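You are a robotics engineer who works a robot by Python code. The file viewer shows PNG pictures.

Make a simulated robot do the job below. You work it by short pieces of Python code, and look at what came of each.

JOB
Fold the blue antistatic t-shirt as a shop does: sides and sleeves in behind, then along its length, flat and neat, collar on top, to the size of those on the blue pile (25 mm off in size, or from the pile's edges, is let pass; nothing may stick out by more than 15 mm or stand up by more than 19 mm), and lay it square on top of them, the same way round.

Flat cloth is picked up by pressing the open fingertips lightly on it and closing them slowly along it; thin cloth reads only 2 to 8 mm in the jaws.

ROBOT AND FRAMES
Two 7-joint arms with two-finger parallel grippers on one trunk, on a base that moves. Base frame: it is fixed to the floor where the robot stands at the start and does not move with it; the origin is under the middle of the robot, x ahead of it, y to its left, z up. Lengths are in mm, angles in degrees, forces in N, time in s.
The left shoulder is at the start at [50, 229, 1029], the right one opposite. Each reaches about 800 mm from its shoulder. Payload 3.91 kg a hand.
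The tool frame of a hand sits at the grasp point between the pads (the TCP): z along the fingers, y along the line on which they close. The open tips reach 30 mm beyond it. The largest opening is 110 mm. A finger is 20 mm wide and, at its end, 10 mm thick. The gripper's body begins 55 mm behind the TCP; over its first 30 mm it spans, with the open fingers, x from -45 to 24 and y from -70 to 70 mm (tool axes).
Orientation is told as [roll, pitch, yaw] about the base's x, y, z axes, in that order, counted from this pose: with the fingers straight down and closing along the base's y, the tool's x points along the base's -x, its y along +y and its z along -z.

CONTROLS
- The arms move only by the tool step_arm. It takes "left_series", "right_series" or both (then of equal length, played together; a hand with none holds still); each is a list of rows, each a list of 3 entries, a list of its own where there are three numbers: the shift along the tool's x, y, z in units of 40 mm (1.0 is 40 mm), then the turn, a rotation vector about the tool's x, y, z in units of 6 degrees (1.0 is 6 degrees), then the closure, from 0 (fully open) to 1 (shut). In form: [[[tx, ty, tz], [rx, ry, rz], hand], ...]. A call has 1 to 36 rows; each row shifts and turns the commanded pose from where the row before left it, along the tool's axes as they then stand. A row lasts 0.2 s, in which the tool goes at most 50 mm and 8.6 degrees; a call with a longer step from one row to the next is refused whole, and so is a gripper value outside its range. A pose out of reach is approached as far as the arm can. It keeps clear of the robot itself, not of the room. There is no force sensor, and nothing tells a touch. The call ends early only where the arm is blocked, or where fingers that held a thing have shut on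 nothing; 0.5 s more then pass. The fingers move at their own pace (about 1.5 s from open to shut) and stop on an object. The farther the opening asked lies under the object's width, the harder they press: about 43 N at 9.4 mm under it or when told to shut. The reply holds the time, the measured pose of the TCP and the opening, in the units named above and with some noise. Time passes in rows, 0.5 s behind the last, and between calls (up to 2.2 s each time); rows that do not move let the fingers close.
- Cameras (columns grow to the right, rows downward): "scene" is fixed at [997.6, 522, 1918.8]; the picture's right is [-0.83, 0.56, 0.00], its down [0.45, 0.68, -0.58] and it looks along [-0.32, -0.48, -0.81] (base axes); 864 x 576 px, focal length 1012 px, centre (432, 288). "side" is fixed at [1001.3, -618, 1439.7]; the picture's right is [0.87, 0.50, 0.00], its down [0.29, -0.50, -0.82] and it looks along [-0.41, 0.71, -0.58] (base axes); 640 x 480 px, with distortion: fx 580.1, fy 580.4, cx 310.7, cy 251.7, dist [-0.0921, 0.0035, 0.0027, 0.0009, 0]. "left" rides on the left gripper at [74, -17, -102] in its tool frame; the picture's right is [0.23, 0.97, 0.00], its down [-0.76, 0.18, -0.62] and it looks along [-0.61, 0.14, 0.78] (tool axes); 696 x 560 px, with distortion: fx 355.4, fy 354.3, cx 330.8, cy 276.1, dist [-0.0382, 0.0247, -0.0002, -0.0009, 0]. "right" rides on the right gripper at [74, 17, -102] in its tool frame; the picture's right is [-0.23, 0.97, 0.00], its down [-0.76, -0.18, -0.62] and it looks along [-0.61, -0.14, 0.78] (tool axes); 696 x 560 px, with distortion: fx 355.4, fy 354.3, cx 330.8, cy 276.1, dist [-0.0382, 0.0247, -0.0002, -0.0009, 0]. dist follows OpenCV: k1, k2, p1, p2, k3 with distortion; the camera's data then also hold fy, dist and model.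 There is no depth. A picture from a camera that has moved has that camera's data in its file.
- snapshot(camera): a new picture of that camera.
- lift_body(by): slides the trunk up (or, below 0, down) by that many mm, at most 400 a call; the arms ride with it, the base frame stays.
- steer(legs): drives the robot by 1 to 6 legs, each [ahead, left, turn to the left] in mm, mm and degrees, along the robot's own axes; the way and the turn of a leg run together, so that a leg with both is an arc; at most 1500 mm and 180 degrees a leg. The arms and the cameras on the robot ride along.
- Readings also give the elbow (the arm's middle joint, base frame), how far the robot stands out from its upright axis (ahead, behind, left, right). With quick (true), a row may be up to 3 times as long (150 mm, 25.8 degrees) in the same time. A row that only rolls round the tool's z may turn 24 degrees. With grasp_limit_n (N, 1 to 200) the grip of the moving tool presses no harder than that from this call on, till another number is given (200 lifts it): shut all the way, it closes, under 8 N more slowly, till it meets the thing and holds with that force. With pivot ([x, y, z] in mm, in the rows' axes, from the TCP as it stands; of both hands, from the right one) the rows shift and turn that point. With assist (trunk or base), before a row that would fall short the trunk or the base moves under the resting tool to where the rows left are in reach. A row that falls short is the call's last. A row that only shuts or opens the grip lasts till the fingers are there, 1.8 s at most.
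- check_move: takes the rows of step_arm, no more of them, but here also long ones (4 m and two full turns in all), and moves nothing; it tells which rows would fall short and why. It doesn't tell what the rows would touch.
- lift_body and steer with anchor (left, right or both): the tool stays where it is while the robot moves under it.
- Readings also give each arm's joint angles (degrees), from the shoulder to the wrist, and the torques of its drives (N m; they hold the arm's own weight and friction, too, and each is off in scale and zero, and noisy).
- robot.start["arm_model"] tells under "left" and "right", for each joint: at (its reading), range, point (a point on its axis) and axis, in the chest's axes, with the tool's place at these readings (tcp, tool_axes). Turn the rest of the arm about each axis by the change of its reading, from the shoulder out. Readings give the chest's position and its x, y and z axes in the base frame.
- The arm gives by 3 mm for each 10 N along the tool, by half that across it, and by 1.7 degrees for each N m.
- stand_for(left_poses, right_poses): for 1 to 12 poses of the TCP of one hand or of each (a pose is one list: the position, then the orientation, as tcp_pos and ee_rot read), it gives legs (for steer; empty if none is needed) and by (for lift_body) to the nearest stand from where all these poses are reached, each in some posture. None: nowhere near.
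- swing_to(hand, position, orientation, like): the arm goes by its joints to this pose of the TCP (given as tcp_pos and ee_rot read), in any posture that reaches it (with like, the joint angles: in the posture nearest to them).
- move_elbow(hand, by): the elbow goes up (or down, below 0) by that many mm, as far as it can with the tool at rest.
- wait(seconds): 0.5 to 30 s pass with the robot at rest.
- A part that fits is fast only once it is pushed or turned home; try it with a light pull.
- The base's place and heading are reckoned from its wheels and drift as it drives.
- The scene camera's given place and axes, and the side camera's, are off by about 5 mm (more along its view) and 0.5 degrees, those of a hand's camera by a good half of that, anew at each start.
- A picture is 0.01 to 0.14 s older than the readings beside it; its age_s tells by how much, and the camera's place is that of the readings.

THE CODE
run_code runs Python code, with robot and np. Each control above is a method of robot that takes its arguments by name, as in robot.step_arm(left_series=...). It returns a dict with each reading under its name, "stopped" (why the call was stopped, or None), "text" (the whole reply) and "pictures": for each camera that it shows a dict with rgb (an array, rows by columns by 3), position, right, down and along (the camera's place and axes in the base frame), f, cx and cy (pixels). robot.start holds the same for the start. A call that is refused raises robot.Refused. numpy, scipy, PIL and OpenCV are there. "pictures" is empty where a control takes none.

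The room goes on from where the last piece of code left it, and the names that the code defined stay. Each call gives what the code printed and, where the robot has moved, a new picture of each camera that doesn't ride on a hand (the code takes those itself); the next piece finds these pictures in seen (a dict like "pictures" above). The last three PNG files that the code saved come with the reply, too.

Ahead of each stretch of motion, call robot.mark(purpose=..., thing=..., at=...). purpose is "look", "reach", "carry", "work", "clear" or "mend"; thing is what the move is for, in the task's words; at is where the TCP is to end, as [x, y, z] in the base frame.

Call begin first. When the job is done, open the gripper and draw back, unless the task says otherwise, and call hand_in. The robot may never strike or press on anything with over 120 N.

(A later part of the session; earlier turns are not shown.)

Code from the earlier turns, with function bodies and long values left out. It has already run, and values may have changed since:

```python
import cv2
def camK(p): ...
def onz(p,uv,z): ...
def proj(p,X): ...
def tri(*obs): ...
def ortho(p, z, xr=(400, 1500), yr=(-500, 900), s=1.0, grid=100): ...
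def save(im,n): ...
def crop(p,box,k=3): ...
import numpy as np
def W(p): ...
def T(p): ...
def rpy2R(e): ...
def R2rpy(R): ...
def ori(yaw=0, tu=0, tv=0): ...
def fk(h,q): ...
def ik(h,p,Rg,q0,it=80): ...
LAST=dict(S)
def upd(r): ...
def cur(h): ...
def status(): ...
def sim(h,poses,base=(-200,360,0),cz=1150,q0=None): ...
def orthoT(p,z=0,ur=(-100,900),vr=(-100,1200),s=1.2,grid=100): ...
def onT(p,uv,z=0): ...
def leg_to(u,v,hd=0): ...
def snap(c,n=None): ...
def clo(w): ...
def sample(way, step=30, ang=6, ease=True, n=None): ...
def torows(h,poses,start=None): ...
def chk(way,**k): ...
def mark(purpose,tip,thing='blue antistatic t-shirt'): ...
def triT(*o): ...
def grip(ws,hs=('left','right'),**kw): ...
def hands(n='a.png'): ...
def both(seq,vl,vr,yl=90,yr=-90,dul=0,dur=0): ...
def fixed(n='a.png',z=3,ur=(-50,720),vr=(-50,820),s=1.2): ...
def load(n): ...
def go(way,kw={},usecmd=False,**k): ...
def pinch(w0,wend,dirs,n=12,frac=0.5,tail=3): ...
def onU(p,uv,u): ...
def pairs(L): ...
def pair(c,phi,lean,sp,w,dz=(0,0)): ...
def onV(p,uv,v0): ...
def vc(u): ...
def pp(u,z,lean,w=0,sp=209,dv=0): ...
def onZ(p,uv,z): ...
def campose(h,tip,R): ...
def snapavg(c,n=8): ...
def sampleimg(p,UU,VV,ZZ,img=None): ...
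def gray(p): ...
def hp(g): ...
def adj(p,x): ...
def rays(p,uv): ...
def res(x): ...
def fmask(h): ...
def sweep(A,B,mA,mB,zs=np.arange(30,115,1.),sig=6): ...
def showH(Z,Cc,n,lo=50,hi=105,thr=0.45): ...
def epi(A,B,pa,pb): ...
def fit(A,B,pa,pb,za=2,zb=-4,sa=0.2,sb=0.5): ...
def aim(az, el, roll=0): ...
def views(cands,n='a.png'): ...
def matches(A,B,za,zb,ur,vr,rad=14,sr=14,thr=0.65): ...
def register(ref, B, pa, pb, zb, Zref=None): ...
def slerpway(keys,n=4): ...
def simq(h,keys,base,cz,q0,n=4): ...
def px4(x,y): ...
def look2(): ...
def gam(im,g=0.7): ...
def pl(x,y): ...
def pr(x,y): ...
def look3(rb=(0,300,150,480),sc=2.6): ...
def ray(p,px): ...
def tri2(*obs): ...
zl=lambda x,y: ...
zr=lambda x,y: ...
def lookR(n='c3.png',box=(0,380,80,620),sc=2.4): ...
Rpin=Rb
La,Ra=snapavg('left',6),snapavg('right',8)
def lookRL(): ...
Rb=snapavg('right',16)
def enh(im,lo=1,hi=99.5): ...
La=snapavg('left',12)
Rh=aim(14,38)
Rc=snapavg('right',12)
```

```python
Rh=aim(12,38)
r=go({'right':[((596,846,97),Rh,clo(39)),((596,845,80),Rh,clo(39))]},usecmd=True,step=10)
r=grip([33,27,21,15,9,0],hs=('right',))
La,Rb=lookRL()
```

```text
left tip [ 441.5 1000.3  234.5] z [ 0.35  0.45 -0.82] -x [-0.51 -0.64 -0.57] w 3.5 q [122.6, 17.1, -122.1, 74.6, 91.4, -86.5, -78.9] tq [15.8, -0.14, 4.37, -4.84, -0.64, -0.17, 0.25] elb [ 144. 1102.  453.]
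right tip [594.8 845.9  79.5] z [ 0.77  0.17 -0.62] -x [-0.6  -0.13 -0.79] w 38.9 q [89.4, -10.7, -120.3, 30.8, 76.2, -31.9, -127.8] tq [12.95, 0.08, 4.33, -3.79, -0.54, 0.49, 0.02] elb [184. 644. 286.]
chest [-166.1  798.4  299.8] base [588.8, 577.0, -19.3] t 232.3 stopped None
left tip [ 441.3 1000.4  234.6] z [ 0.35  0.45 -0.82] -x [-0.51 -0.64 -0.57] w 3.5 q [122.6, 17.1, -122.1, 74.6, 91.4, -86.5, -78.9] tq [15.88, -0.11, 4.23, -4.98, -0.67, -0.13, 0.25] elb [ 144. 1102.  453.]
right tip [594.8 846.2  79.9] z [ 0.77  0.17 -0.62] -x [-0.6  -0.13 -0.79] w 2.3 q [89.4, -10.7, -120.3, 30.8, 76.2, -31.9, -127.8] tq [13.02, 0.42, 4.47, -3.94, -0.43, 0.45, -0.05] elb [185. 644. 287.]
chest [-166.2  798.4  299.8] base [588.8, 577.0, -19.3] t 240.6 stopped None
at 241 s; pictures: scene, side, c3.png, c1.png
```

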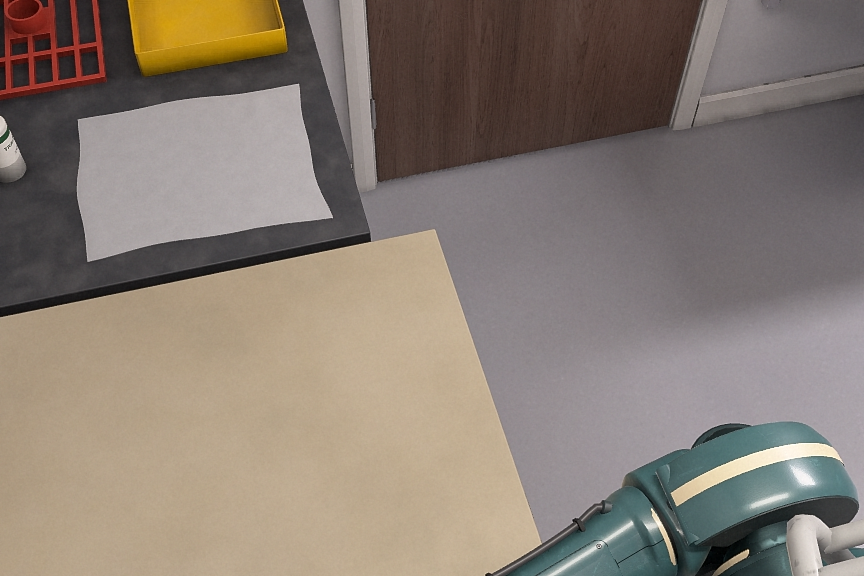

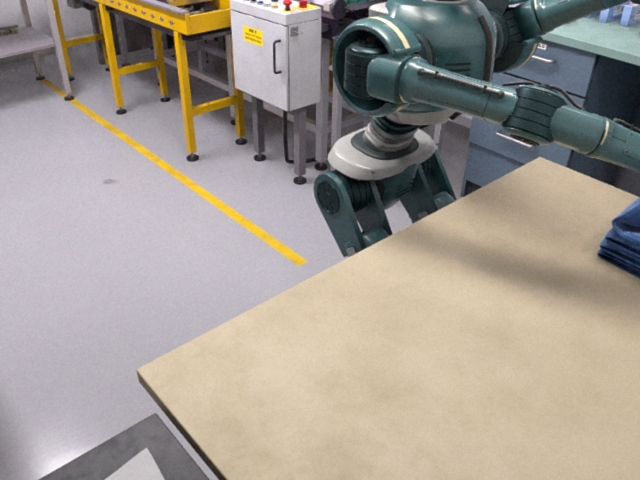

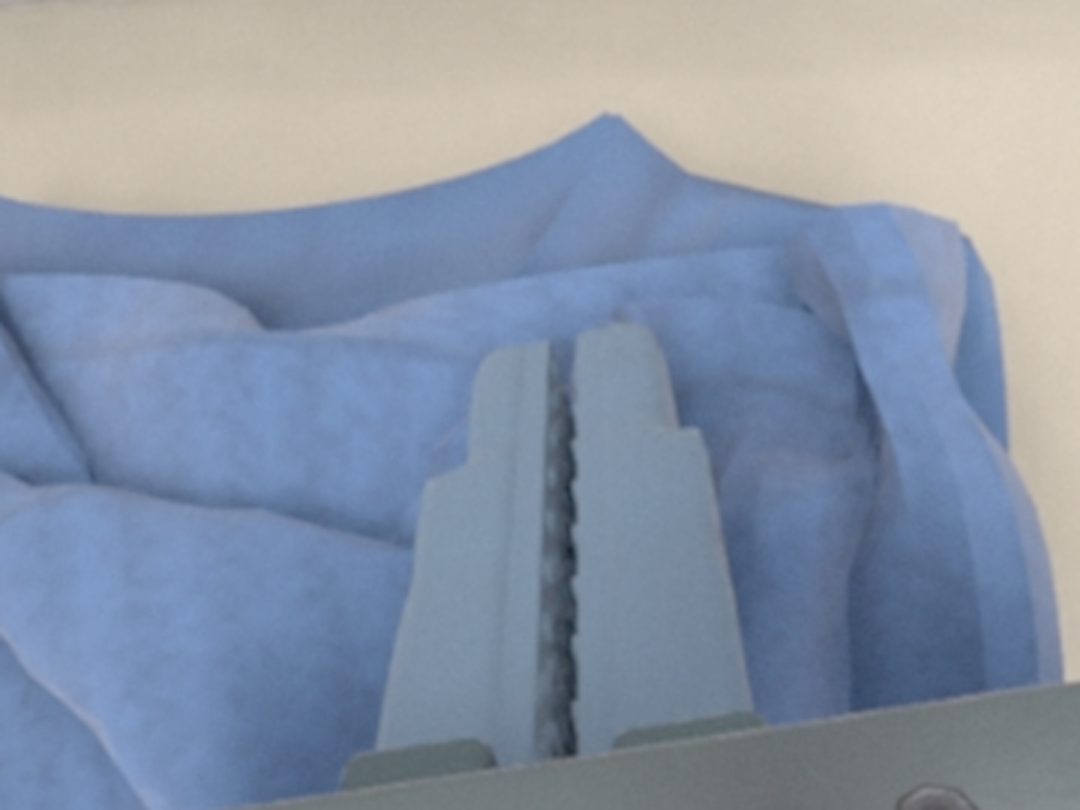

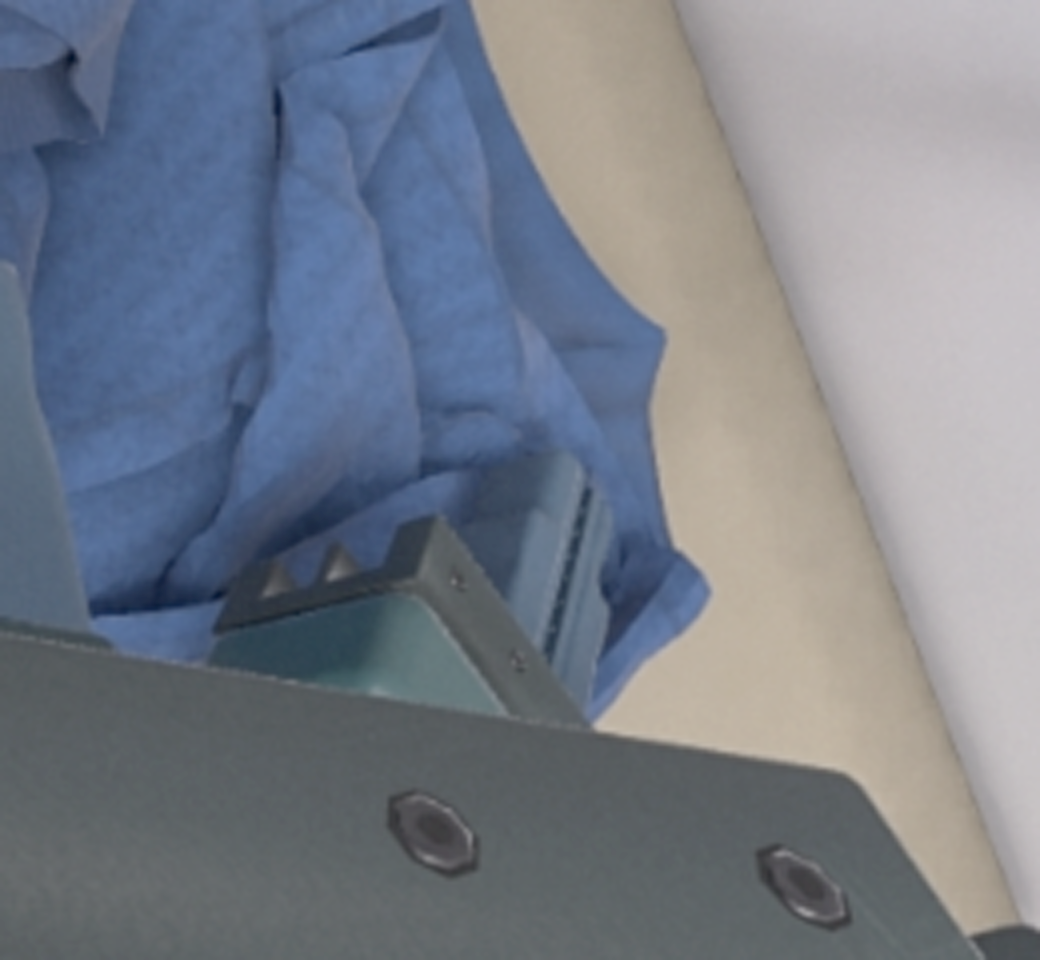

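```python
print(np.abs(ori(-90,0,30)-aim(90,60)).max(), np.abs(ori(90,0,-30)-aim(-90,60)).max(), ori(90,30,0)[:,2])
for h in ('left','right'):
    print(h,[j['range'] for j in robot.start['arm_model'][h]['joints']] if 'joints' in robot.start['arm_model'][h] else robot.start['arm_model'][h].keys())
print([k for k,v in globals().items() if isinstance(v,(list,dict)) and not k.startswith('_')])
for k in ('seq','seq1','seq2','L','DZ'):
    if k in globals(): print(k,globals()[k] if k!='L' or isinstance(globals()[k],list) else '')
print(LAST['trunk travel left (down, up)'],LAST['stands out'])
```

```text
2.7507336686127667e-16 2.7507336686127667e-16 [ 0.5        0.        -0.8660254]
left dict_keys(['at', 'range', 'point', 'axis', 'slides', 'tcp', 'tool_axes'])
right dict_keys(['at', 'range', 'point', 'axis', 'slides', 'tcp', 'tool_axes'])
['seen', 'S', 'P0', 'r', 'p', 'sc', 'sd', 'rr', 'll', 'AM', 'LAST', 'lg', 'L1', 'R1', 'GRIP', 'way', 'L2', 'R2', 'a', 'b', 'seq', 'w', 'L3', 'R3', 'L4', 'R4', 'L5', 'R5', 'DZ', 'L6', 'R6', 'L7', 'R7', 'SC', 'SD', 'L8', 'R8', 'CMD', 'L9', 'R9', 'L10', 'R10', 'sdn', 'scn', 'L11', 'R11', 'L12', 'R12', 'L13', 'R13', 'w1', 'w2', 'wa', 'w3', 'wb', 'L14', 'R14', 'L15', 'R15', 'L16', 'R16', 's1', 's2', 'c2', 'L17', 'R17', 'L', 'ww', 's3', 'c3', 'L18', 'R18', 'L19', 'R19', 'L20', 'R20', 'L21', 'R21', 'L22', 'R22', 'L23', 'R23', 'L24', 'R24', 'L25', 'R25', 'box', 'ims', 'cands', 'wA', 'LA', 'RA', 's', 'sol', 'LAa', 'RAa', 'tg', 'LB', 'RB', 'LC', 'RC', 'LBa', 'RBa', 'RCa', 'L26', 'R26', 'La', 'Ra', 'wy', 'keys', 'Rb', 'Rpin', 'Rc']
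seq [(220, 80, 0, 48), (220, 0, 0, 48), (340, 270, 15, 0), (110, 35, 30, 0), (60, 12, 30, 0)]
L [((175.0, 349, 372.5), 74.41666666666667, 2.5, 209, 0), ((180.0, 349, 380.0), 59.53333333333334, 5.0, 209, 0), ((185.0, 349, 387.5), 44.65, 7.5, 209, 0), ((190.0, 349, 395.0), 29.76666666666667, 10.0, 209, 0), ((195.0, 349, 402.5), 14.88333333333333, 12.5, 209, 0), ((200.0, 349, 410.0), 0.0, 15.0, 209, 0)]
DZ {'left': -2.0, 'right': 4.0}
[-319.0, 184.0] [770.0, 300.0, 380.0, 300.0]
at 241 s; pictures: none, as the robot has not moved
```

```python
print(robot.start['arm_model']['left']['range'],robot.start['arm_model']['right']['range'])
for k in ('s1','s2','s3','c2','c3'): print(k,globals()[k])
def show_way(w):
    for h in w: print(h,[(tuple(np.round(k[0]).astype(int).tolist()),np.round(k[1][:,2],2).tolist()) for k in w[h]])
for k in ('w1','w2','wa','w3','wb'):
    try: print(k); show_way(globals()[k])
    except Exception as e: print(globals()[k])
A=lambda *p:np.array(p,float)
kl=[cur('left'),(A(400,1050,320),aim(70,58)),(A(300,1105,350),aim(88,60)),(A(235,1110,350),aim(90,62))]
kr=[cur('right'),(A(550,815,200),aim(5,42)),(A(400,640,330),aim(-45,55)),(A(235,485,350),aim(-90,62))]
ql=simq('left',kl,(-166,798,0),300,LAST['left_joint angles'])
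qr=simq('right',kr,(-166,798,0),300,LAST['right_joint angles'])
print('lay')
B=(-200,372,0)
kl=[(A(201,684,530),aim(90,62)),(A(60,684,530),ori(-90,0,20)),(A(80,684,395),ori(-90,0,15)),(A(260,684,205),ori(-90,0,10)),(A(440,684,14),ori(-90,10,5))]
kr=[(A(201,59,530),aim(-90,62)),(A(60,59,530),ori(90,0,-20)),(A(80,59,505),ori(90,0,-15)),(A(260,59,315),ori(90,10,-10)),(A(440,59,125),ori(90,25,-5)),(A(545,59,18),ori(90,40,0))]
ql2=simq('left',kl,B,480,ql); qr2=simq('right',kr,B,480,qr)
```

```text
],
        [178, 172, 176],
        ...,
        [187, 182, 192],
        [183, 176, 187],
        [179, 170, 182]],

       [[174, 167, 175],
        [173, 167, 173],
        [175, 168, 173],
        ...,
        [176, 169, 177],
        [177, 170, 177],
        [192, 185, 194]],

       ...,

       [[124, 121, 124],
        [122, 119, 122],
        [126, 121, 127],
        ...,
        [181, 162, 141],
        [181, 162, 142],
        [179, 161, 141]],

       [[124, 120, 122],
        [122, 118, 121],
        [127, 123, 127],
        ...,
        [179, 161, 139],
        [179, 159, 139],
        [179, 161, 140]],

       [[127, 120, 124],
        [122, 117, 122],
        [126, 122, 126],
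        ...,
        [180, 160, 140],
        [180, 161, 139],
        [182, 162, 140]]], shape=(480, 640, 3), dtype=uint8)}
s3 {'position': array([1001.3, -618. , 1439.7]), 'right': array([0.8661, 0.4999, 0.    ]), 'down': array([ 0.2896, -0.5017, -0.8151]), 'along': array([-0.4075,  0.706 , -0.5793]), 'f': 580.1, 'cx': 310.7, 'cy': 251.7, 'fy': 580.4, 'dist': array([-0.0921,  0.0035,  0.0027,  0.0009,  0.    ]), 'model': 'radial', 'age_s': 0.096, 'rgb': array([[[171, 168, 171],
        [175, 168, 174],
        [175, 167, 175],
        ...,
        [206, 197, 211],
        [205, 197, 210],
        [203, 195, 207]],

       [[175, 170, 176],
        [173, 168, 173],
        [174, 167, 175],
        ...,
        [189, 180, 192],
        [184, 176, 186],
        [178, 169, 181]],

       [[179, 174, 179],
        [172, 166, 171],
        [174, 167, 174],
        ...,
        [171, 164, 175],
        [174, 166, 177],
        [188, 179, 193]],

       ...,

       [[123, 118, 126],
        [125, 119, 124],
        [126, 120, 124],
        ...,
        [177, 161, 139],
        [175, 158, 135],
        [176, 157, 138]],

       [[125, 120, 124],
        [124, 119, 125],
        [123, 117, 124],
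        ...,
        [177, 159, 139],
        [177, 160, 139],
        [179, 161, 140]],

       [[124, 121, 123],
        [127, 123, 126],
        [124, 119, 123],
        ...,
        [180, 161, 142],
        [176, 159, 138],
        [175, 159, 136]]], shape=(480, 640, 3), dtype=uint8)}
c2 {'position': array([ 997.6,  522. , 1918.8]), 'right': array([-0.83  ,  0.5578,  0.    ]), 'down': array([ 0.4542,  0.6757, -0.5806]), 'along': array([-0.3239, -0.4819, -0.8142]), 'f': 1012.4, 'cx': 432.0, 'cy': 288.0, 'age_s': 0.074, 'rgb': array([[[ 54,  12,   8],
        [ 55,  14,  10],
        [ 59,  11,   6],
        ...,
        [ 52,  63,  65],
        [ 53,  63,  63],
        [ 53,  64,  63]],

       [[ 53,  10,   5],
        [ 54,  11,   7],
        [ 58,  10,   6],
        ...,
        [ 54,  65,  64],
        [ 54,  65,  63],
        [ 53,  63,  61]],

       [[ 54,  10,   5],
        [ 54,  11,   6],
        [ 56,   9,   5],
        ...,
        [ 53,  62,  62],
        [ 53,  62,  62],
        [ 55,  63,  63]],

       ...,

       [[168, 148, 126],
        [163, 145, 121],
        [163, 144, 120],
        ...,
        [211, 203, 207],
        [210, 202, 207],
        [211, 202, 208]],

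       [[169, 150, 127],
        [167, 149, 125],
        [167, 147, 124],
        ...,
        [211, 202, 208],
        [209, 201, 207],
        [210, 203, 209]],

       [[169, 152, 128],
        [169, 151, 127],
        [166, 146, 123],
        ...,
        [211, 204, 212],
        [213, 205, 212],
        [213, 205, 211]]], shape=(576, 864, 3), dtype=uint8)}
c3 {'position': array([ 997.6,  522. , 1918.8]), 'right': array([-0.83  ,  0.5578,  0.    ]), 'down': array([ 0.4542,  0.6757, -0.5806]), 'along': array([-0.3239, -0.4819, -0.8142]), 'f': 1012.4, 'cx': 432.0, 'cy': 288.0, 'age_s': 0.08, 'rgb': array([[[ 55,  13,   8],
        [ 57,  15,  10],
        [ 55,   8,   6],
        ...,
        [ 56,  67,  66],
        [ 56,  66,  64],
        [ 55,  63,  61]],

       [[ 56,  14,  10],
        [ 57,  14,  11],
        [ 53,   7,   2],
        ...,
        [ 57,  68,  68],
        [ 56,  67,  65],
        [ 54,  65,  61]],

       [[ 53,   9,   5],
        [ 55,  13,   7],
        [ 56,   9,   4],
        ...,
        [ 57,  67,  66],
        [ 54,  65,  63],
        [ 51,  63,  61]],

       ...,

       [[158, 141, 119],
        [157, 139, 118],
        [155, 137, 116],
        ...,
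        [212, 202, 207],
        [212, 203, 209],
        [209, 202, 208]],

       [[160, 141, 119],
        [157, 138, 117],
        [155, 138, 116],
        ...,
        [212, 204, 209],
        [211, 203, 208],
        [209, 202, 208]],

       [[156, 138, 114],
        [157, 139, 117],
        [155, 138, 117],
        ...,
        [216, 209, 214],
        [214, 208, 212],
        [214, 206, 212]]], shape=(576, 864, 3), dtype=uint8)}
w1
left [((314, 660, 35), [0.0, 0.0, -1.0]), ((130, 540, 85), [0.0, 0.0, -1.0])]
right [((307, 26, 41), [0.0, 0.0, -1.0]), ((298, 190, 85), [0.0, 0.0, -1.0])]
w2
right [((480, 735, 108), [0.42, 0.86, -0.28]), ((466, 790, 95), [0.29, 0.88, -0.37]), ((468, 806, 80), [0.29, 0.88, -0.37]), ((468, 806, 66), [0.29, 0.88, -0.37])]
wa
left [((314, 660, 35), [0.0, 0.0, -1.0]), ((130, 540, 85), [0.0, 0.0, -1.0]), ((68, 349, 43), [0.05, -0.0, -1.0])]
right [((307, 26, 41), [0.0, 0.0, -1.0]), ((298, 190, 85), [0.0, 0.0, -1.0]), ((280, 349, 49), [-0.05, 0.0, -1.0])]
w3
left [((70, 349, -2), [0.0, 0.0, -1.0]), ((70, 349, 268), [0.0, 0.0, -1.0]), ((100, 401, 268), [0.0, 0.0, -1.0]), ((153, 439, 268), [0.0, 0.0, -1.0]), ((220, 454, 268), [0.0, 0.0, -1.0])]
right [((278, 349, 4), [0.0, 0.0, -1.0]), ((278, 349, 274), [0.0, 0.0, -1.0]), ((280, 297, 274), [0.0, 0.0, -1.0]), ((257, 259, 274), [0.0, 0.0, -1.0]), ((220, 244, 274), [0.0, 0.0, -1.0])]
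wb
left [((314, 660, 35), [0.0, 0.0, -1.0]), ((150, 540, 90), [0.0, 0.0, -1.0]), ((70, 349, 48), [0.0, 0.0, -1.0]), ((70, 349, -2), [0.0, 0.0, -1.0]), ((70, 349, 268), [0.0, 0.0, -1.0]), ((100, 401, 268), [0.0, 0.0, -1.0]), ((153, 439, 268), [0.0, 0.0, -1.0]), ((220, 454, 268), [0.0, 0.0, -1.0])]
right [((307, 26, 41), [0.0, 0.0, -1.0]), ((295, 200, 90), [0.0, 0.0, -1.0]), ((278, 349, 54), [0.0, 0.0, -1.0]), ((278, 349, 4), [0.0, 0.0, -1.0]), ((278, 349, 274), [0.0, 0.0, -1.0]), ((280, 297, 274), [0.0, 0.0, -1.0]), ((257, 259, 274), [0.0, 0.0, -1.0]), ((220, 244, 274), [0.0, 0.0, -1.0])]
left [ 400. 1050.  320.] [ 131.   20. -122.   69.  100. -101.  -75.] 0.0 0.0 elbow [ 116. 1115.  486.]
left [ 300. 1105.  350.] [ 144.   31. -127.   85.  109. -110.  -58.] 0.0 0.0 elbow [  55. 1173.  514.]
left [ 235. 1110.  350.] [ 152.   38. -128.   99.  114. -111.  -50.] 0.3 0.0 elbow [  12. 1207.  518.]
right [550. 815. 200.] [ 110.   -0. -119.   57.   80.  -49. -116.] 0.0 0.0 elbow [179. 589. 395.]
right [400. 640. 330.] [ 134.   15. -118.   77.   99.  -92.  -84.] 0.1 0.0 elbow [109. 506. 504.]
right [235. 485. 350.] [ 153.   38. -130.   99.  115. -110.  -50.] 0.0 0.0 elbow [  9. 391. 522.]
lay
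left [ 60. 684. 530.] [ 169.   55. -126.  122.  130. -114.  -37.] 15.6 2.7 elbow [-102.  847.  664.]
left [ 80. 684. 395.] [ 162.   65. -137.  136.  114. -100.  -32.] 0.0 0.0 elbow [-90. 875. 614.]
left [260. 684. 205.] [ 120.   43. -143.  102.  100.  -63.  -43.] 0.1 0.0 elbow [ 61. 804. 583.]
left [440. 684.  14.] [  71.   12. -133.   17.  124.  -50.  -85.] 0.1 0.0 elbow [136. 653. 370.]
right [ 60.  59. 530.] [ 169.   56. -126.  122.  130. -114.  -37.] 16.1 2.8 elbow [-103. -104.  663.]
right [ 65.  59. 524.] [ 169.   56. -126.  122.  129. -114.  -37.] 10.2 1.8 elbow [-103. -106.  660.]
right [ 70.  59. 518.] [ 169.   57. -127.  122.  128. -114.  -38.] 4.4 0.8 elbow [-104. -109.  656.]
right [ 80.  59. 505.] [ 168.   59. -128.  122.  127. -113.  -38.] 0.2 0.0 elbow [-102. -113.  649.]
right [260.  59. 315.] [ 137.   50. -141.  111.   98.  -71.  -41.] 0.1 0.0 elbow [  3. -87. 622.]
right [440.  59. 125.] [  98.   32. -139.   69.   90.  -34.  -45.] 0.2 0.0 elbow [121.  -8. 502.]
right [545.  59.  18.] [  63.   11. -107.    7.  117.  -19. -101.] 18.8 1.7 elbow [121. 101. 333.]
at 241 s; pictures: none, as the robot has not moved
```

```python
print(np.array(robot.start['arm_model']['left']['range']).tolist())
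kl=[cur('left'),(A(400,1030,300),aim(58,53)),(A(270,1085,340),aim(65,50)),(A(145,1108,345),aim(62,48))]
kr=[cur('right'),(A(550,815,190),aim(5,42)),(A(360,640,340),aim(-38,48)),(A(145,490,395),aim(-60,45))]
ql=simq('left',kl,(-166,798,0),300,LAST['left_joint angles'])
qr=simq('right',kr,(-166,798,0),300,LAST['right_joint angles'])
print('lay')
B=(-196,365,0)
kl2=[(A(115,675,345),aim(62,48)),(A(245,680,215),aim(80,55)),(A(310,682,85),ori(-90,-15,25)),(A(336,682,14),ori(-90,-25,20))]
kr2=[(A(115,57,395),aim(-60,45)),(A(285,52,300),aim(-75,55)),(A(405,52,150),ori(90,10,-20)),(A(456,52,18),ori(90,20,-10))]
ql2=simq('left',kl2,B,300,ql); qr2=simq('right',kr2,B,300,qr)
print('far hem pinch, lift, lay')
qr3=simq('right',[kr2[-1],(A(400,50,60),ori(90,10,0)),(A(346,50,2),ori(90,0,0)),(A(110,50,254),ori(90,0,-15)),(A(330,50,14),ori(90,-30,0))],B,300,qr2)
print('near pinch, lift, lay')
ql4=simq('left',[kl2[-1],(A(200,682,80),ori(-90,0,0)),(A(80,682,0),ori(-90,0,0)),(A(340,682,254),ori(-90,0,10)),(A(100,682,14),ori(-90,30,0))],B,300,ql2)
```

```text
[[-66.0, 170.0], [-23.0, 147.0], [-147.0, 147.0], [2.0, 144.0], [-164.0, 164.0], [-115.0, 115.0], [-172.0, 172.0]]
left [ 400. 1030.  300.] [ 132.   21. -122.   81.   94.  -95.  -76.] 0.4 0.0 elbow [ 111. 1124.  488.]
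left [ 270. 1085.  340.] [ 149.   36. -124.  107.  100. -105.  -63.] 0.0 0.0 elbow [  27. 1195.  519.]
left [ 145. 1108.  345.] [ 166.   49. -121.  131.  109. -113.  -57.] 0.0 0.0 elbow [ -53. 1250.  507.]
right [550. 815. 190.] [ 109.   -1. -119.   57.   79.  -48. -115.] 0.0 0.0 elbow [180. 589. 391.]
right [360. 640. 340.] [ 141.   20. -119.   94.   95.  -89.  -80.] 0.1 0.0 elbow [ 78. 481. 526.]
right [145. 490. 395.] [ 169.   46. -120.  125.  110. -114.  -65.] 10.0 1.6 elbow [-63. 358. 521.]
lay
left [245. 680. 215.] [ 137.   39. -132.  110.   97.  -97.  -45.] 0.0 0.0 elbow [ 35. 776. 476.]
left [310. 682.  85.] [ 111.   28. -132.   74.  106.  -93.  -55.] 0.0 0.0 elbow [121. 727. 388.]
left [336. 682.  14.] [  94.   18. -131.   43.  112.  -97.  -71.] 0.1 0.0 elbow [154. 675. 308.]
right [285.  52. 300.] [ 145.   32. -134.   96.  103.  -97.  -63.] 0.0 0.0 elbow [ 21. -15. 514.]
right [405.  52. 150.] [ 119.   28. -133.   72.  101.  -76.  -55.] 0.0 0.0 elbow [104.   1. 425.]
right [456.  52.  18.] [ 103.   30. -133.   65.   96.  -51.  -53.] 0.0 0.0 elbow [126.  -6. 348.]
far hem pinch, lift, lay
right [400.  50.  60.] [ 109.   39. -129.   72.  109.  -61.  -64.] 0.0 0.0 elbow [ 94. -49. 370.]
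right [346.  50.   2.] [ 105.   41. -131.   76.  110.  -64.  -64.] 0.3 0.0 elbow [ 94. -54. 350.]
right [110.  50. 254.] [ 159.   61. -132.  127.  117. -104.  -36.] 0.3 0.1 elbow [ -76. -129.  447.]
right [330.  50.  14.] [  91.   19. -135.   30.  132. -101.  -87.] 0.0 0.0 elbow [152.  49. 292.]
near pinch, lift, lay
left [200. 682.  80.] [ 125.   66. -132.  116.   99.  -76.  -46.] 0.2 0.0 elbow [-23. 870. 371.]
left [ 80. 682.   0.] [ 118.   86. -139.  138.   76.  -75.  -36.] 0.0 0.0 elbow [-107.  902.  304.]
left [340. 682. 254.] [ 130.   35. -127.   72.  114.  -95.  -64.] 0.0 0.0 elbow [ 63. 760. 459.]
left [100. 682.  14.] [ 116.  113. -144.  143.   37.  -65.  -39.] 65.8 9.0 elbow [-235.  885.  238.]
at 241 s; pictures: none, as the robot has not moved
```

```python
wy={'left':[((425,1015,270),aim(56,54),1.0),((340,1060,315),aim(62,50),1.0),((260,1090,325),aim(63,48),1.0)],
    'right':[((560,822,175),aim(6,41),1.0),((420,690,310),aim(-28,46),1.0),((280,560,370),aim(-50,44),1.0)]}
w_all={h:wy[h]+[k] for h,k in (('left',((178,1106,322),aim(62,45),1.0)),('right',((178,492,385),aim(-58,40),1.0)))}
chk(w_all)
```

```text
23 rows: every row is in reach
at 241 s; pictures: scene, side
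```

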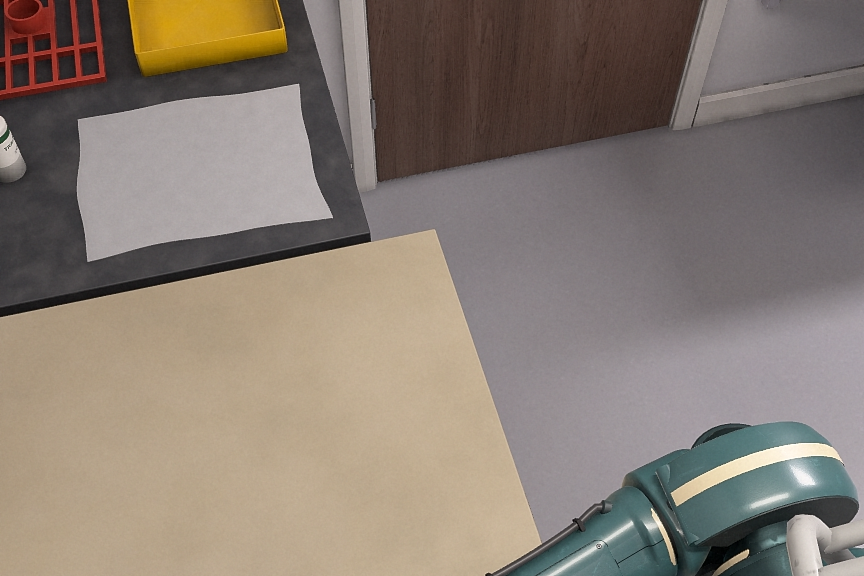

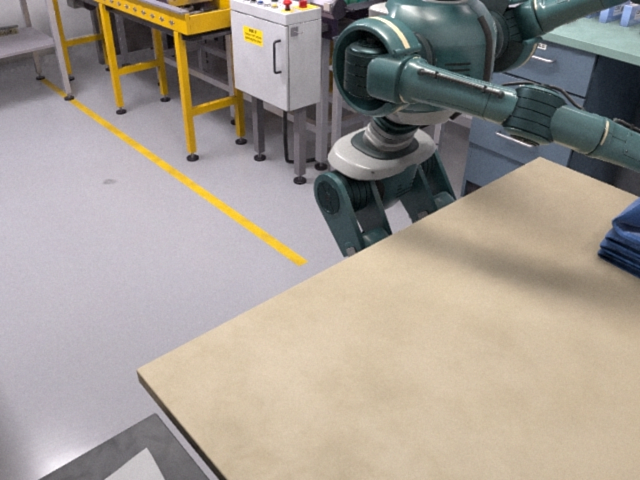

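```python
mark('mend',(260,1090,505))
r=go(wy,step=26)
r=upd(robot.lift_body(by=180)); print(r['stopped']); status()
a,b=hands('c1.png')
```

```text
left tip [ 259.  1090.6  325.1] z [ 0.3   0.59 -0.75] -x [-0.34 -0.67 -0.67] w 3.5 q [148.5, 38.9, -123.0, 113.4, 97.0, -105.4, -60.9] tq [10.28, -2.64, 4.06, -5.28, -0.69, -0.43, 0.22] elb [  25. 1209.  510.]
right tip [279.8 560.6 369.8] z [ 0.46 -0.55 -0.69] -x [-0.44  0.53 -0.72] w 2.3 q [153.3, 29.9, -121.9, 109.3, 98.2, -99.3, -70.8] tq [6.56, -0.79, 5.76, -5.64, -1.01, -0.33, -0.02] elb [ 17. 430. 543.]
chest [-166.2  798.4  300.4] base [588.8, 577.0, -19.3] t 246.2 stopped None
None
left tip [ 258.9 1090.6  503.5] z [ 0.3   0.59 -0.75] -x [-0.34 -0.67 -0.66] w 3.5 q [149.1, 38.5, -123.8, 113.5, 97.4, -104.8, -60.9] tq [10.7, -3.46, 4.5, -5.56, -0.63, -0.51, 0.2] elb [  23. 1207.  691.]
right tip [279.1 560.6 549.7] z [ 0.46 -0.55 -0.69] -x [-0.44  0.53 -0.72] w 2.3 q [153.3, 30.0, -121.7, 109.4, 98.3, -99.4, -70.8] tq [7.23, -0.81, 6.21, -6.24, -0.97, -0.51, -0.08] elb [ 17. 429. 723.]
chest [-166.   798.3  480.1] base [588.8, 577.0, -19.3] t 249.2 stopped None
at 250 s; pictures: scene, side, c1.png
```

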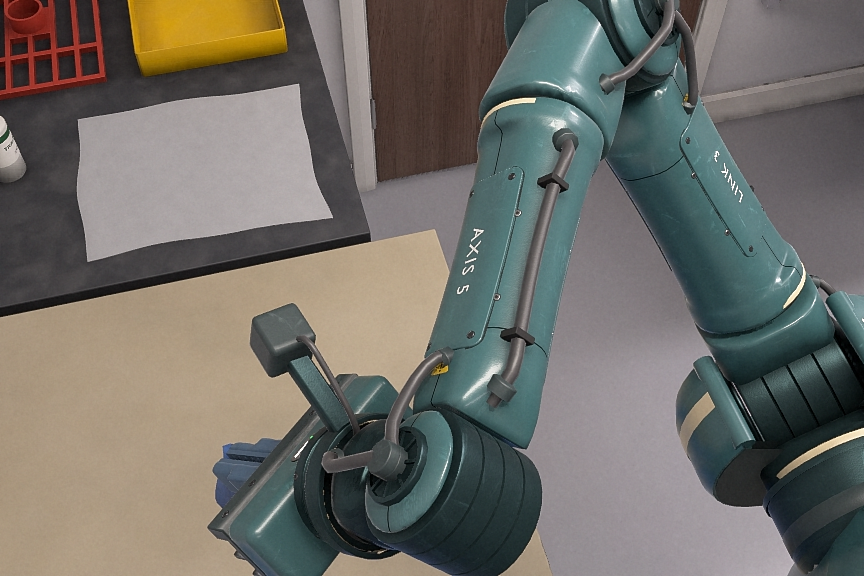

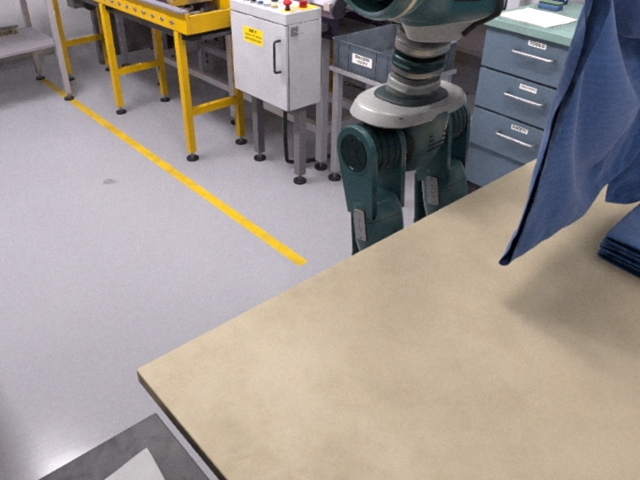

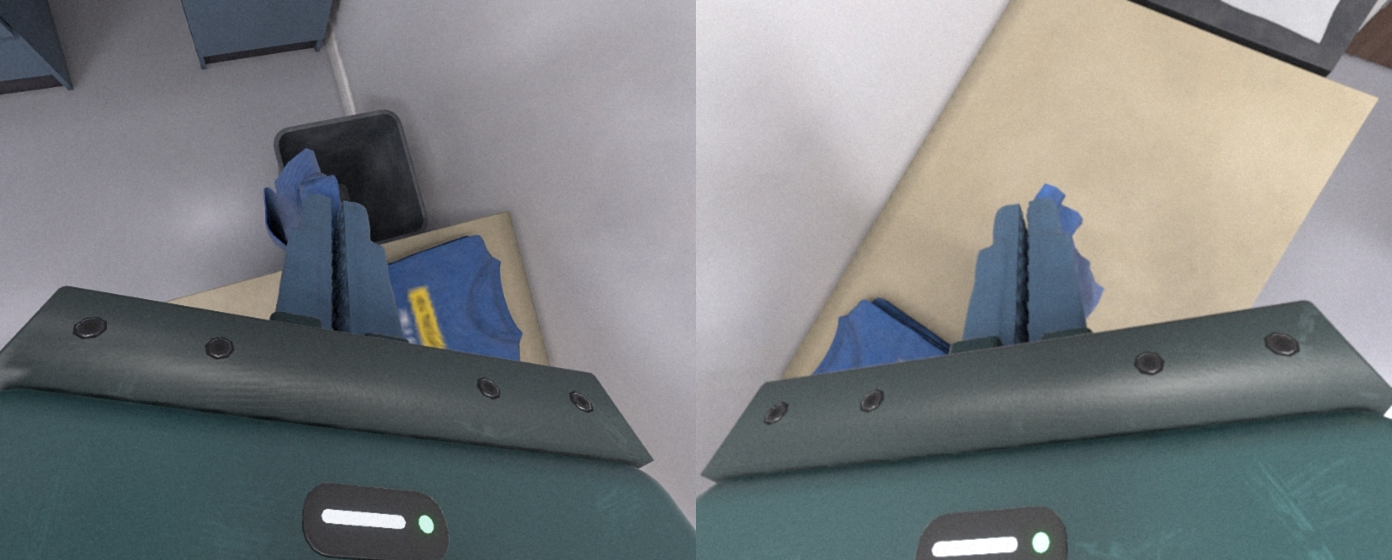

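```python
mark('mend',(-26,675,502))
r=go({'left':[((178,1106,502),aim(62,45),1.0)],'right':[((178,492,565),aim(-58,40),1.0)]},step=24)
r=upd(robot.steer(legs=[leg_to(-372,368)])); print(r['stopped']); status()
```

```text
left tip [ 178.1 1105.9  503.4] z [ 0.34  0.62 -0.7 ] -x [-0.33 -0.62 -0.71] w 3.5 q [158.4, 46.5, -122.5, 131.3, 101.4, -110.0, -54.2] tq [7.18, -4.46, 3.08, -5.56, -0.76, -0.54, 0.23] elb [ -23. 1240.  687.]
right tip [178.4 492.1 565.1] z [ 0.4  -0.65 -0.65] -x [-0.34  0.55 -0.76] w 2.3 q [164.3, 44.4, -119.9, 126.0, 101.6, -113.4, -64.6] tq [4.02, -2.38, 5.12, -5.41, -0.93, -0.49, 0.03] elb [-44. 365. 704.]
chest [-166.2  798.3  481. ] base [588.8, 577.0, -19.3] t 252.0 stopped None
None
left tip [-25.1 688.5 502.7] z [ 0.34  0.62 -0.71] -x [-0.33 -0.62 -0.71] w 3.5 q [158.4, 46.4, -122.5, 131.3, 101.4, -109.9, -54.2] tq [7.31, -3.9, 3.17, -5.55, -0.7, -0.61, 0.19] elb [-226.  822.  687.]
right tip [-23.6  75.1 564.9] z [ 0.41 -0.65 -0.65] -x [-0.34  0.55 -0.76] w 2.3 q [164.3, 44.3, -119.9, 126.0, 101.6, -113.4, -64.6] tq [4.66, -2.18, 5.15, -5.65, -0.99, -0.61, 0.01] elb [-246.  -53.  704.]
chest [-368.8  380.1  481.1] base [260.2, 254.7, -19.0] t 256.5 stopped None
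at 257 s; pictures: scene, side
```

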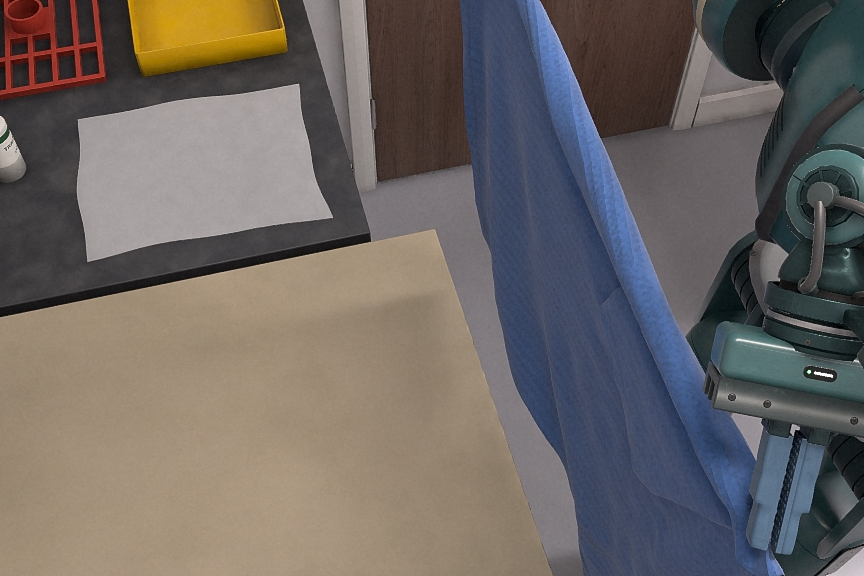

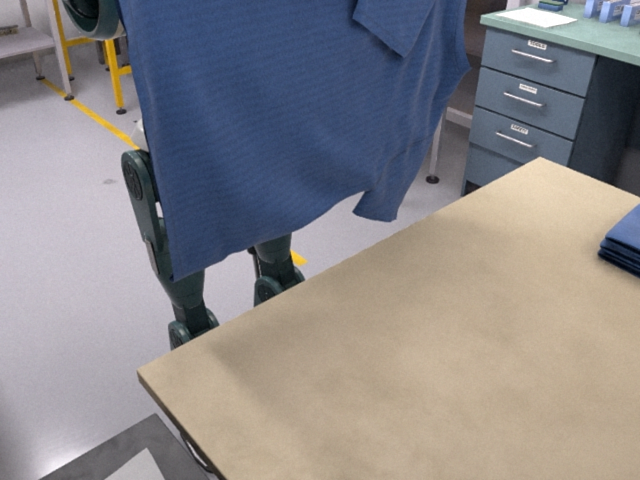

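```python
s=seen['side']
def onPlaneU(p,px,u):
    o,d=ray(p,px); return (o+d*(u-o[0])/d[0]).round()
for n,px in dict(hem=(172,278),mid=(260,243),armpit=(365,192),cuff1=(355,212),cuff2=(395,220),collar=(470,68),farcuff1=(354,20),farcuff2=(404,56)).items(): print(n,onPlaneU(s,px,-25))
```

```text
hem [-25.  85. 117.]
mid [-25. 246. 107.]
armpit [-25. 488. 112.]
cuff1 [-25. 464.  78.]
cuff2 [-25. 582.  12.]
collar [-25. 768. 288.]
farcuff1 [-25. 442. 428.]
farcuff2 [-25. 565. 349.]
at 257 s; pictures: none, as the robot has not moved
```

```python
mark('mend',(345,688,14))
r=upd(robot.lift_body(by=-180)); print(r['stopped']); status()
r=upd(robot.steer(legs=[leg_to(-196,376)])); print(r['stopped']); status()
wy={'left':[((255,688,205),aim(80,52),1.0),((318,688,85),ori(-90,-15,28),1.0),((345,688,16),ori(-90,-25,25),1.0)],
    'right':[((295,62,285),aim(-75,50),1.0),((395,58,160),ori(90,0,-28),1.0),((432,56,85),ori(90,5,-25),1.0)]}
chk(wy)
```

```text
None
left tip [-25.5 687.2 323.2] z [ 0.34  0.62 -0.71] -x [-0.33 -0.62 -0.71] w 3.5 q [158.3, 46.4, -122.5, 131.3, 101.4, -110.0, -54.2] tq [6.97, -4.6, 2.91, -5.38, -0.77, -0.51, 0.3] elb [-226.  821.  507.]
right tip [-23.6  74.1 385.5] z [ 0.41 -0.65 -0.65] -x [-0.34  0.55 -0.76] w 2.3 q [164.5, 44.2, -120.1, 125.9, 101.6, -113.3, -64.7] tq [4.54, -1.89, 4.88, -5.33, -1.06, -0.46, 0.05] elb [-247.  -54.  524.]
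chest [-369.4  379.4  301.2] base [260.0, 254.5, -19.0] t 259.6 stopped None
None
left tip [147.8 678.8 322.7] z [ 0.34  0.62 -0.71] -x [-0.33 -0.62 -0.71] w 3.5 q [158.3, 46.4, -122.5, 131.3, 101.4, -109.9, -54.1] tq [7.34, -4.5, 3.05, -5.8, -0.67, -0.61, 0.22] elb [-53. 813. 507.]
right tip [148.2  65.6 385. ] z [ 0.4  -0.65 -0.65] -x [-0.34  0.55 -0.76] w 2.3 q [164.4, 44.2, -120.1, 126.0, 101.6, -113.2, -64.6] tq [4.4, -1.65, 4.81, -5.69, -1.07, -0.54, -0.01] elb [-75. -62. 524.]
chest [-196.4  371.7  301.2] base [421.4, 188.2, -18.9] t 261.6 stopped None
16 rows: every row is in reach
at 262 s; pictures: scene, side
```

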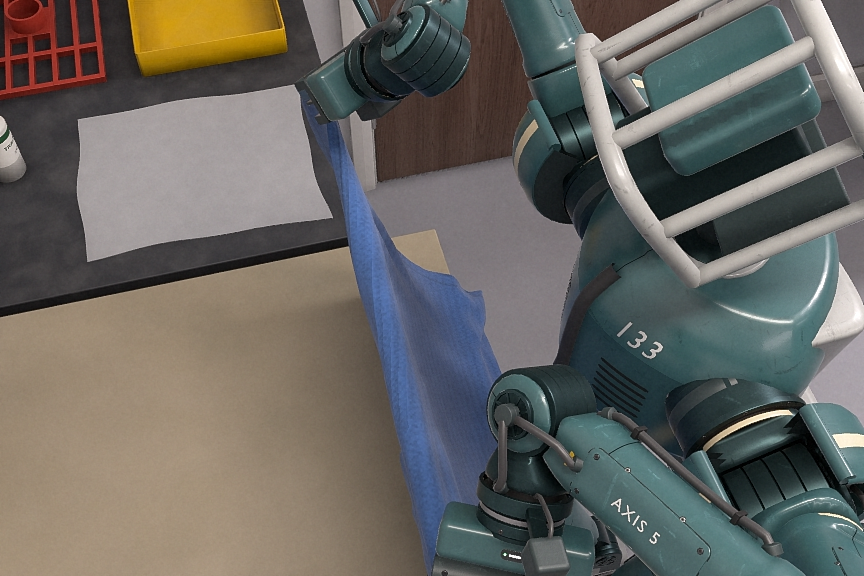

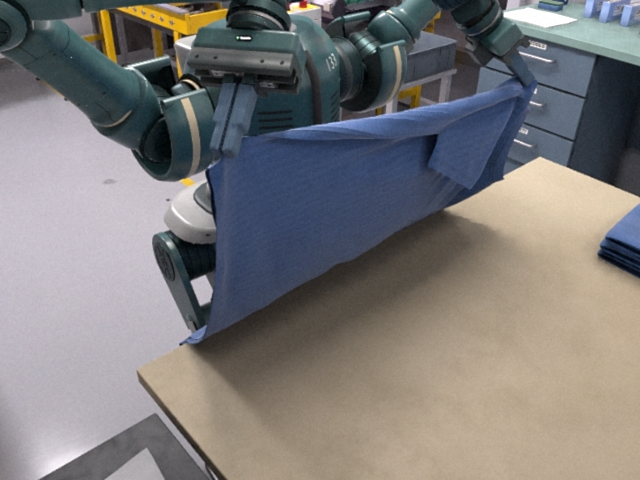

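```python
s=snapavg('side',8)
im=cv2.resize(s['rgb'][40:360,160:560],None,fx=3.5,fy=3.5,interpolation=cv2.INTER_CUBIC)
def projT(p,X):
    Xb=W(np.array(X,float))-np.array(p['position']); c=np.array([Xb@np.array(p['right']),Xb@np.array(p['down']),Xb@np.array(p['along'])])
    K=np.array([[p['f'],0,p['cx']],[0,p.get('fy',p['f']),p['cy']],[0,0,1.]])
    return cv2.projectPoints(c[None],np.zeros(3),np.zeros(3),K,np.array(p.get('dist',[0]*5),float))[0][0,0]
pl_,pr_=cur('left')[0],cur('right')[0]
im=gam(im)
for t in np.linspace(0,1,11):
    for dz,col in ((0,(255,0,0)),(-30,(0,255,0))):
        x,y=projT(s,pl_*(1-t)+pr_*t+[0,0,dz]); cv2.circle(im,(int((x-160+.5)*3.5),int((y-40+.5)*3.5)),3,col,-1)
save(im,'c1.png')
```

```text
at 264 s; pictures: c1.png
```

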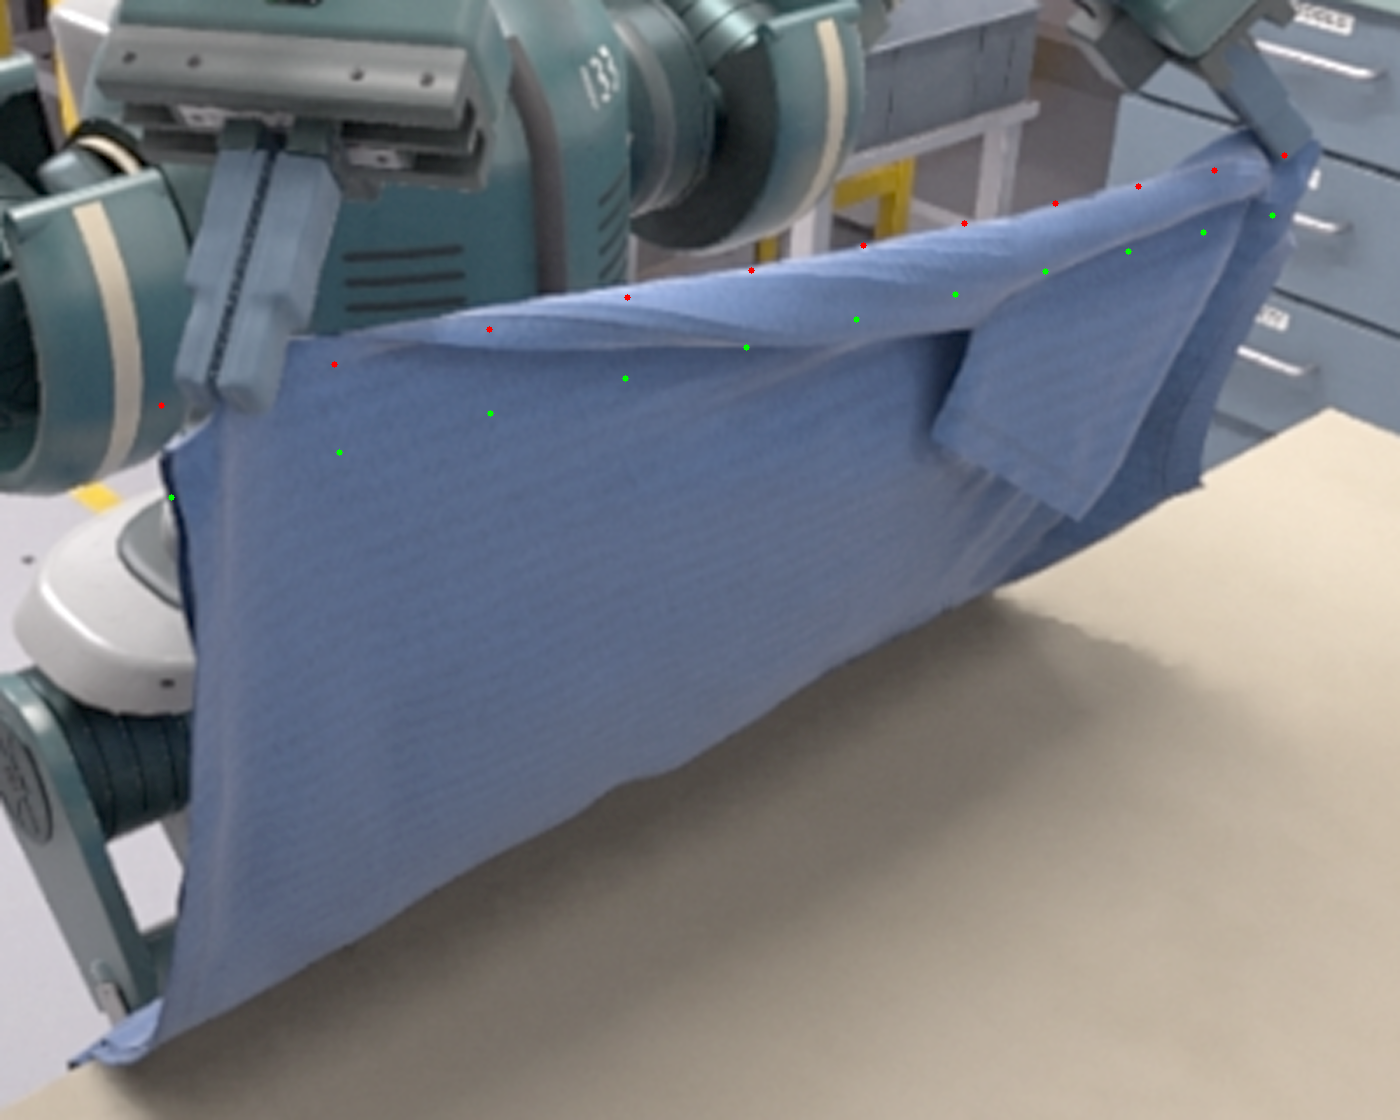

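```python
wy={'left':[((245,681,222),aim(76,50),1.0),((305,682,120),ori(-90,-8,33),1.0),((335,682,50),ori(-90,-18,30),1.0),((345,682,18),ori(-90,-22,28),1.0)],
    'right':[((270,66,295),aim(-70,46),1.0),((365,67,180),aim(-80,52),1.0),((420,69,90),ori(90,0,-32),1.0),((448,70,24),ori(90,0,-30),1.0)]}
r=go(wy,step=26)
fixed('c1.png',0,(-100,600),(-50,850),0.8)
```

```text
left tip [345.6 682.2  18.6] z [-0.36  0.46 -0.81] -x [-0.09 -0.89 -0.46] w 3.4 q [92.2, 15.8, -126.2, 43.8, 101.6, -99.4, -66.2] tq [17.64, -0.12, 2.43, -3.69, -0.41, -0.45, 0.24] elb [157. 669. 301.]
right tip [447.3  69.7  24.4] z [-0.   -0.5  -0.87] -x [ 0.    0.87 -0.5 ] w 2.3 q [88.7, 8.4, -120.1, 28.1, 88.1, -85.0, -68.3] tq [13.59, 0.94, 2.91, -4.33, -0.93, -0.29, 0.02] elb [163. 113. 284.]
chest [-196.1  371.8  301.3] base [421.9, 188.0, -18.9] t 269.7 stopped None
at 270 s; pictures: scene, side, c1.png
```

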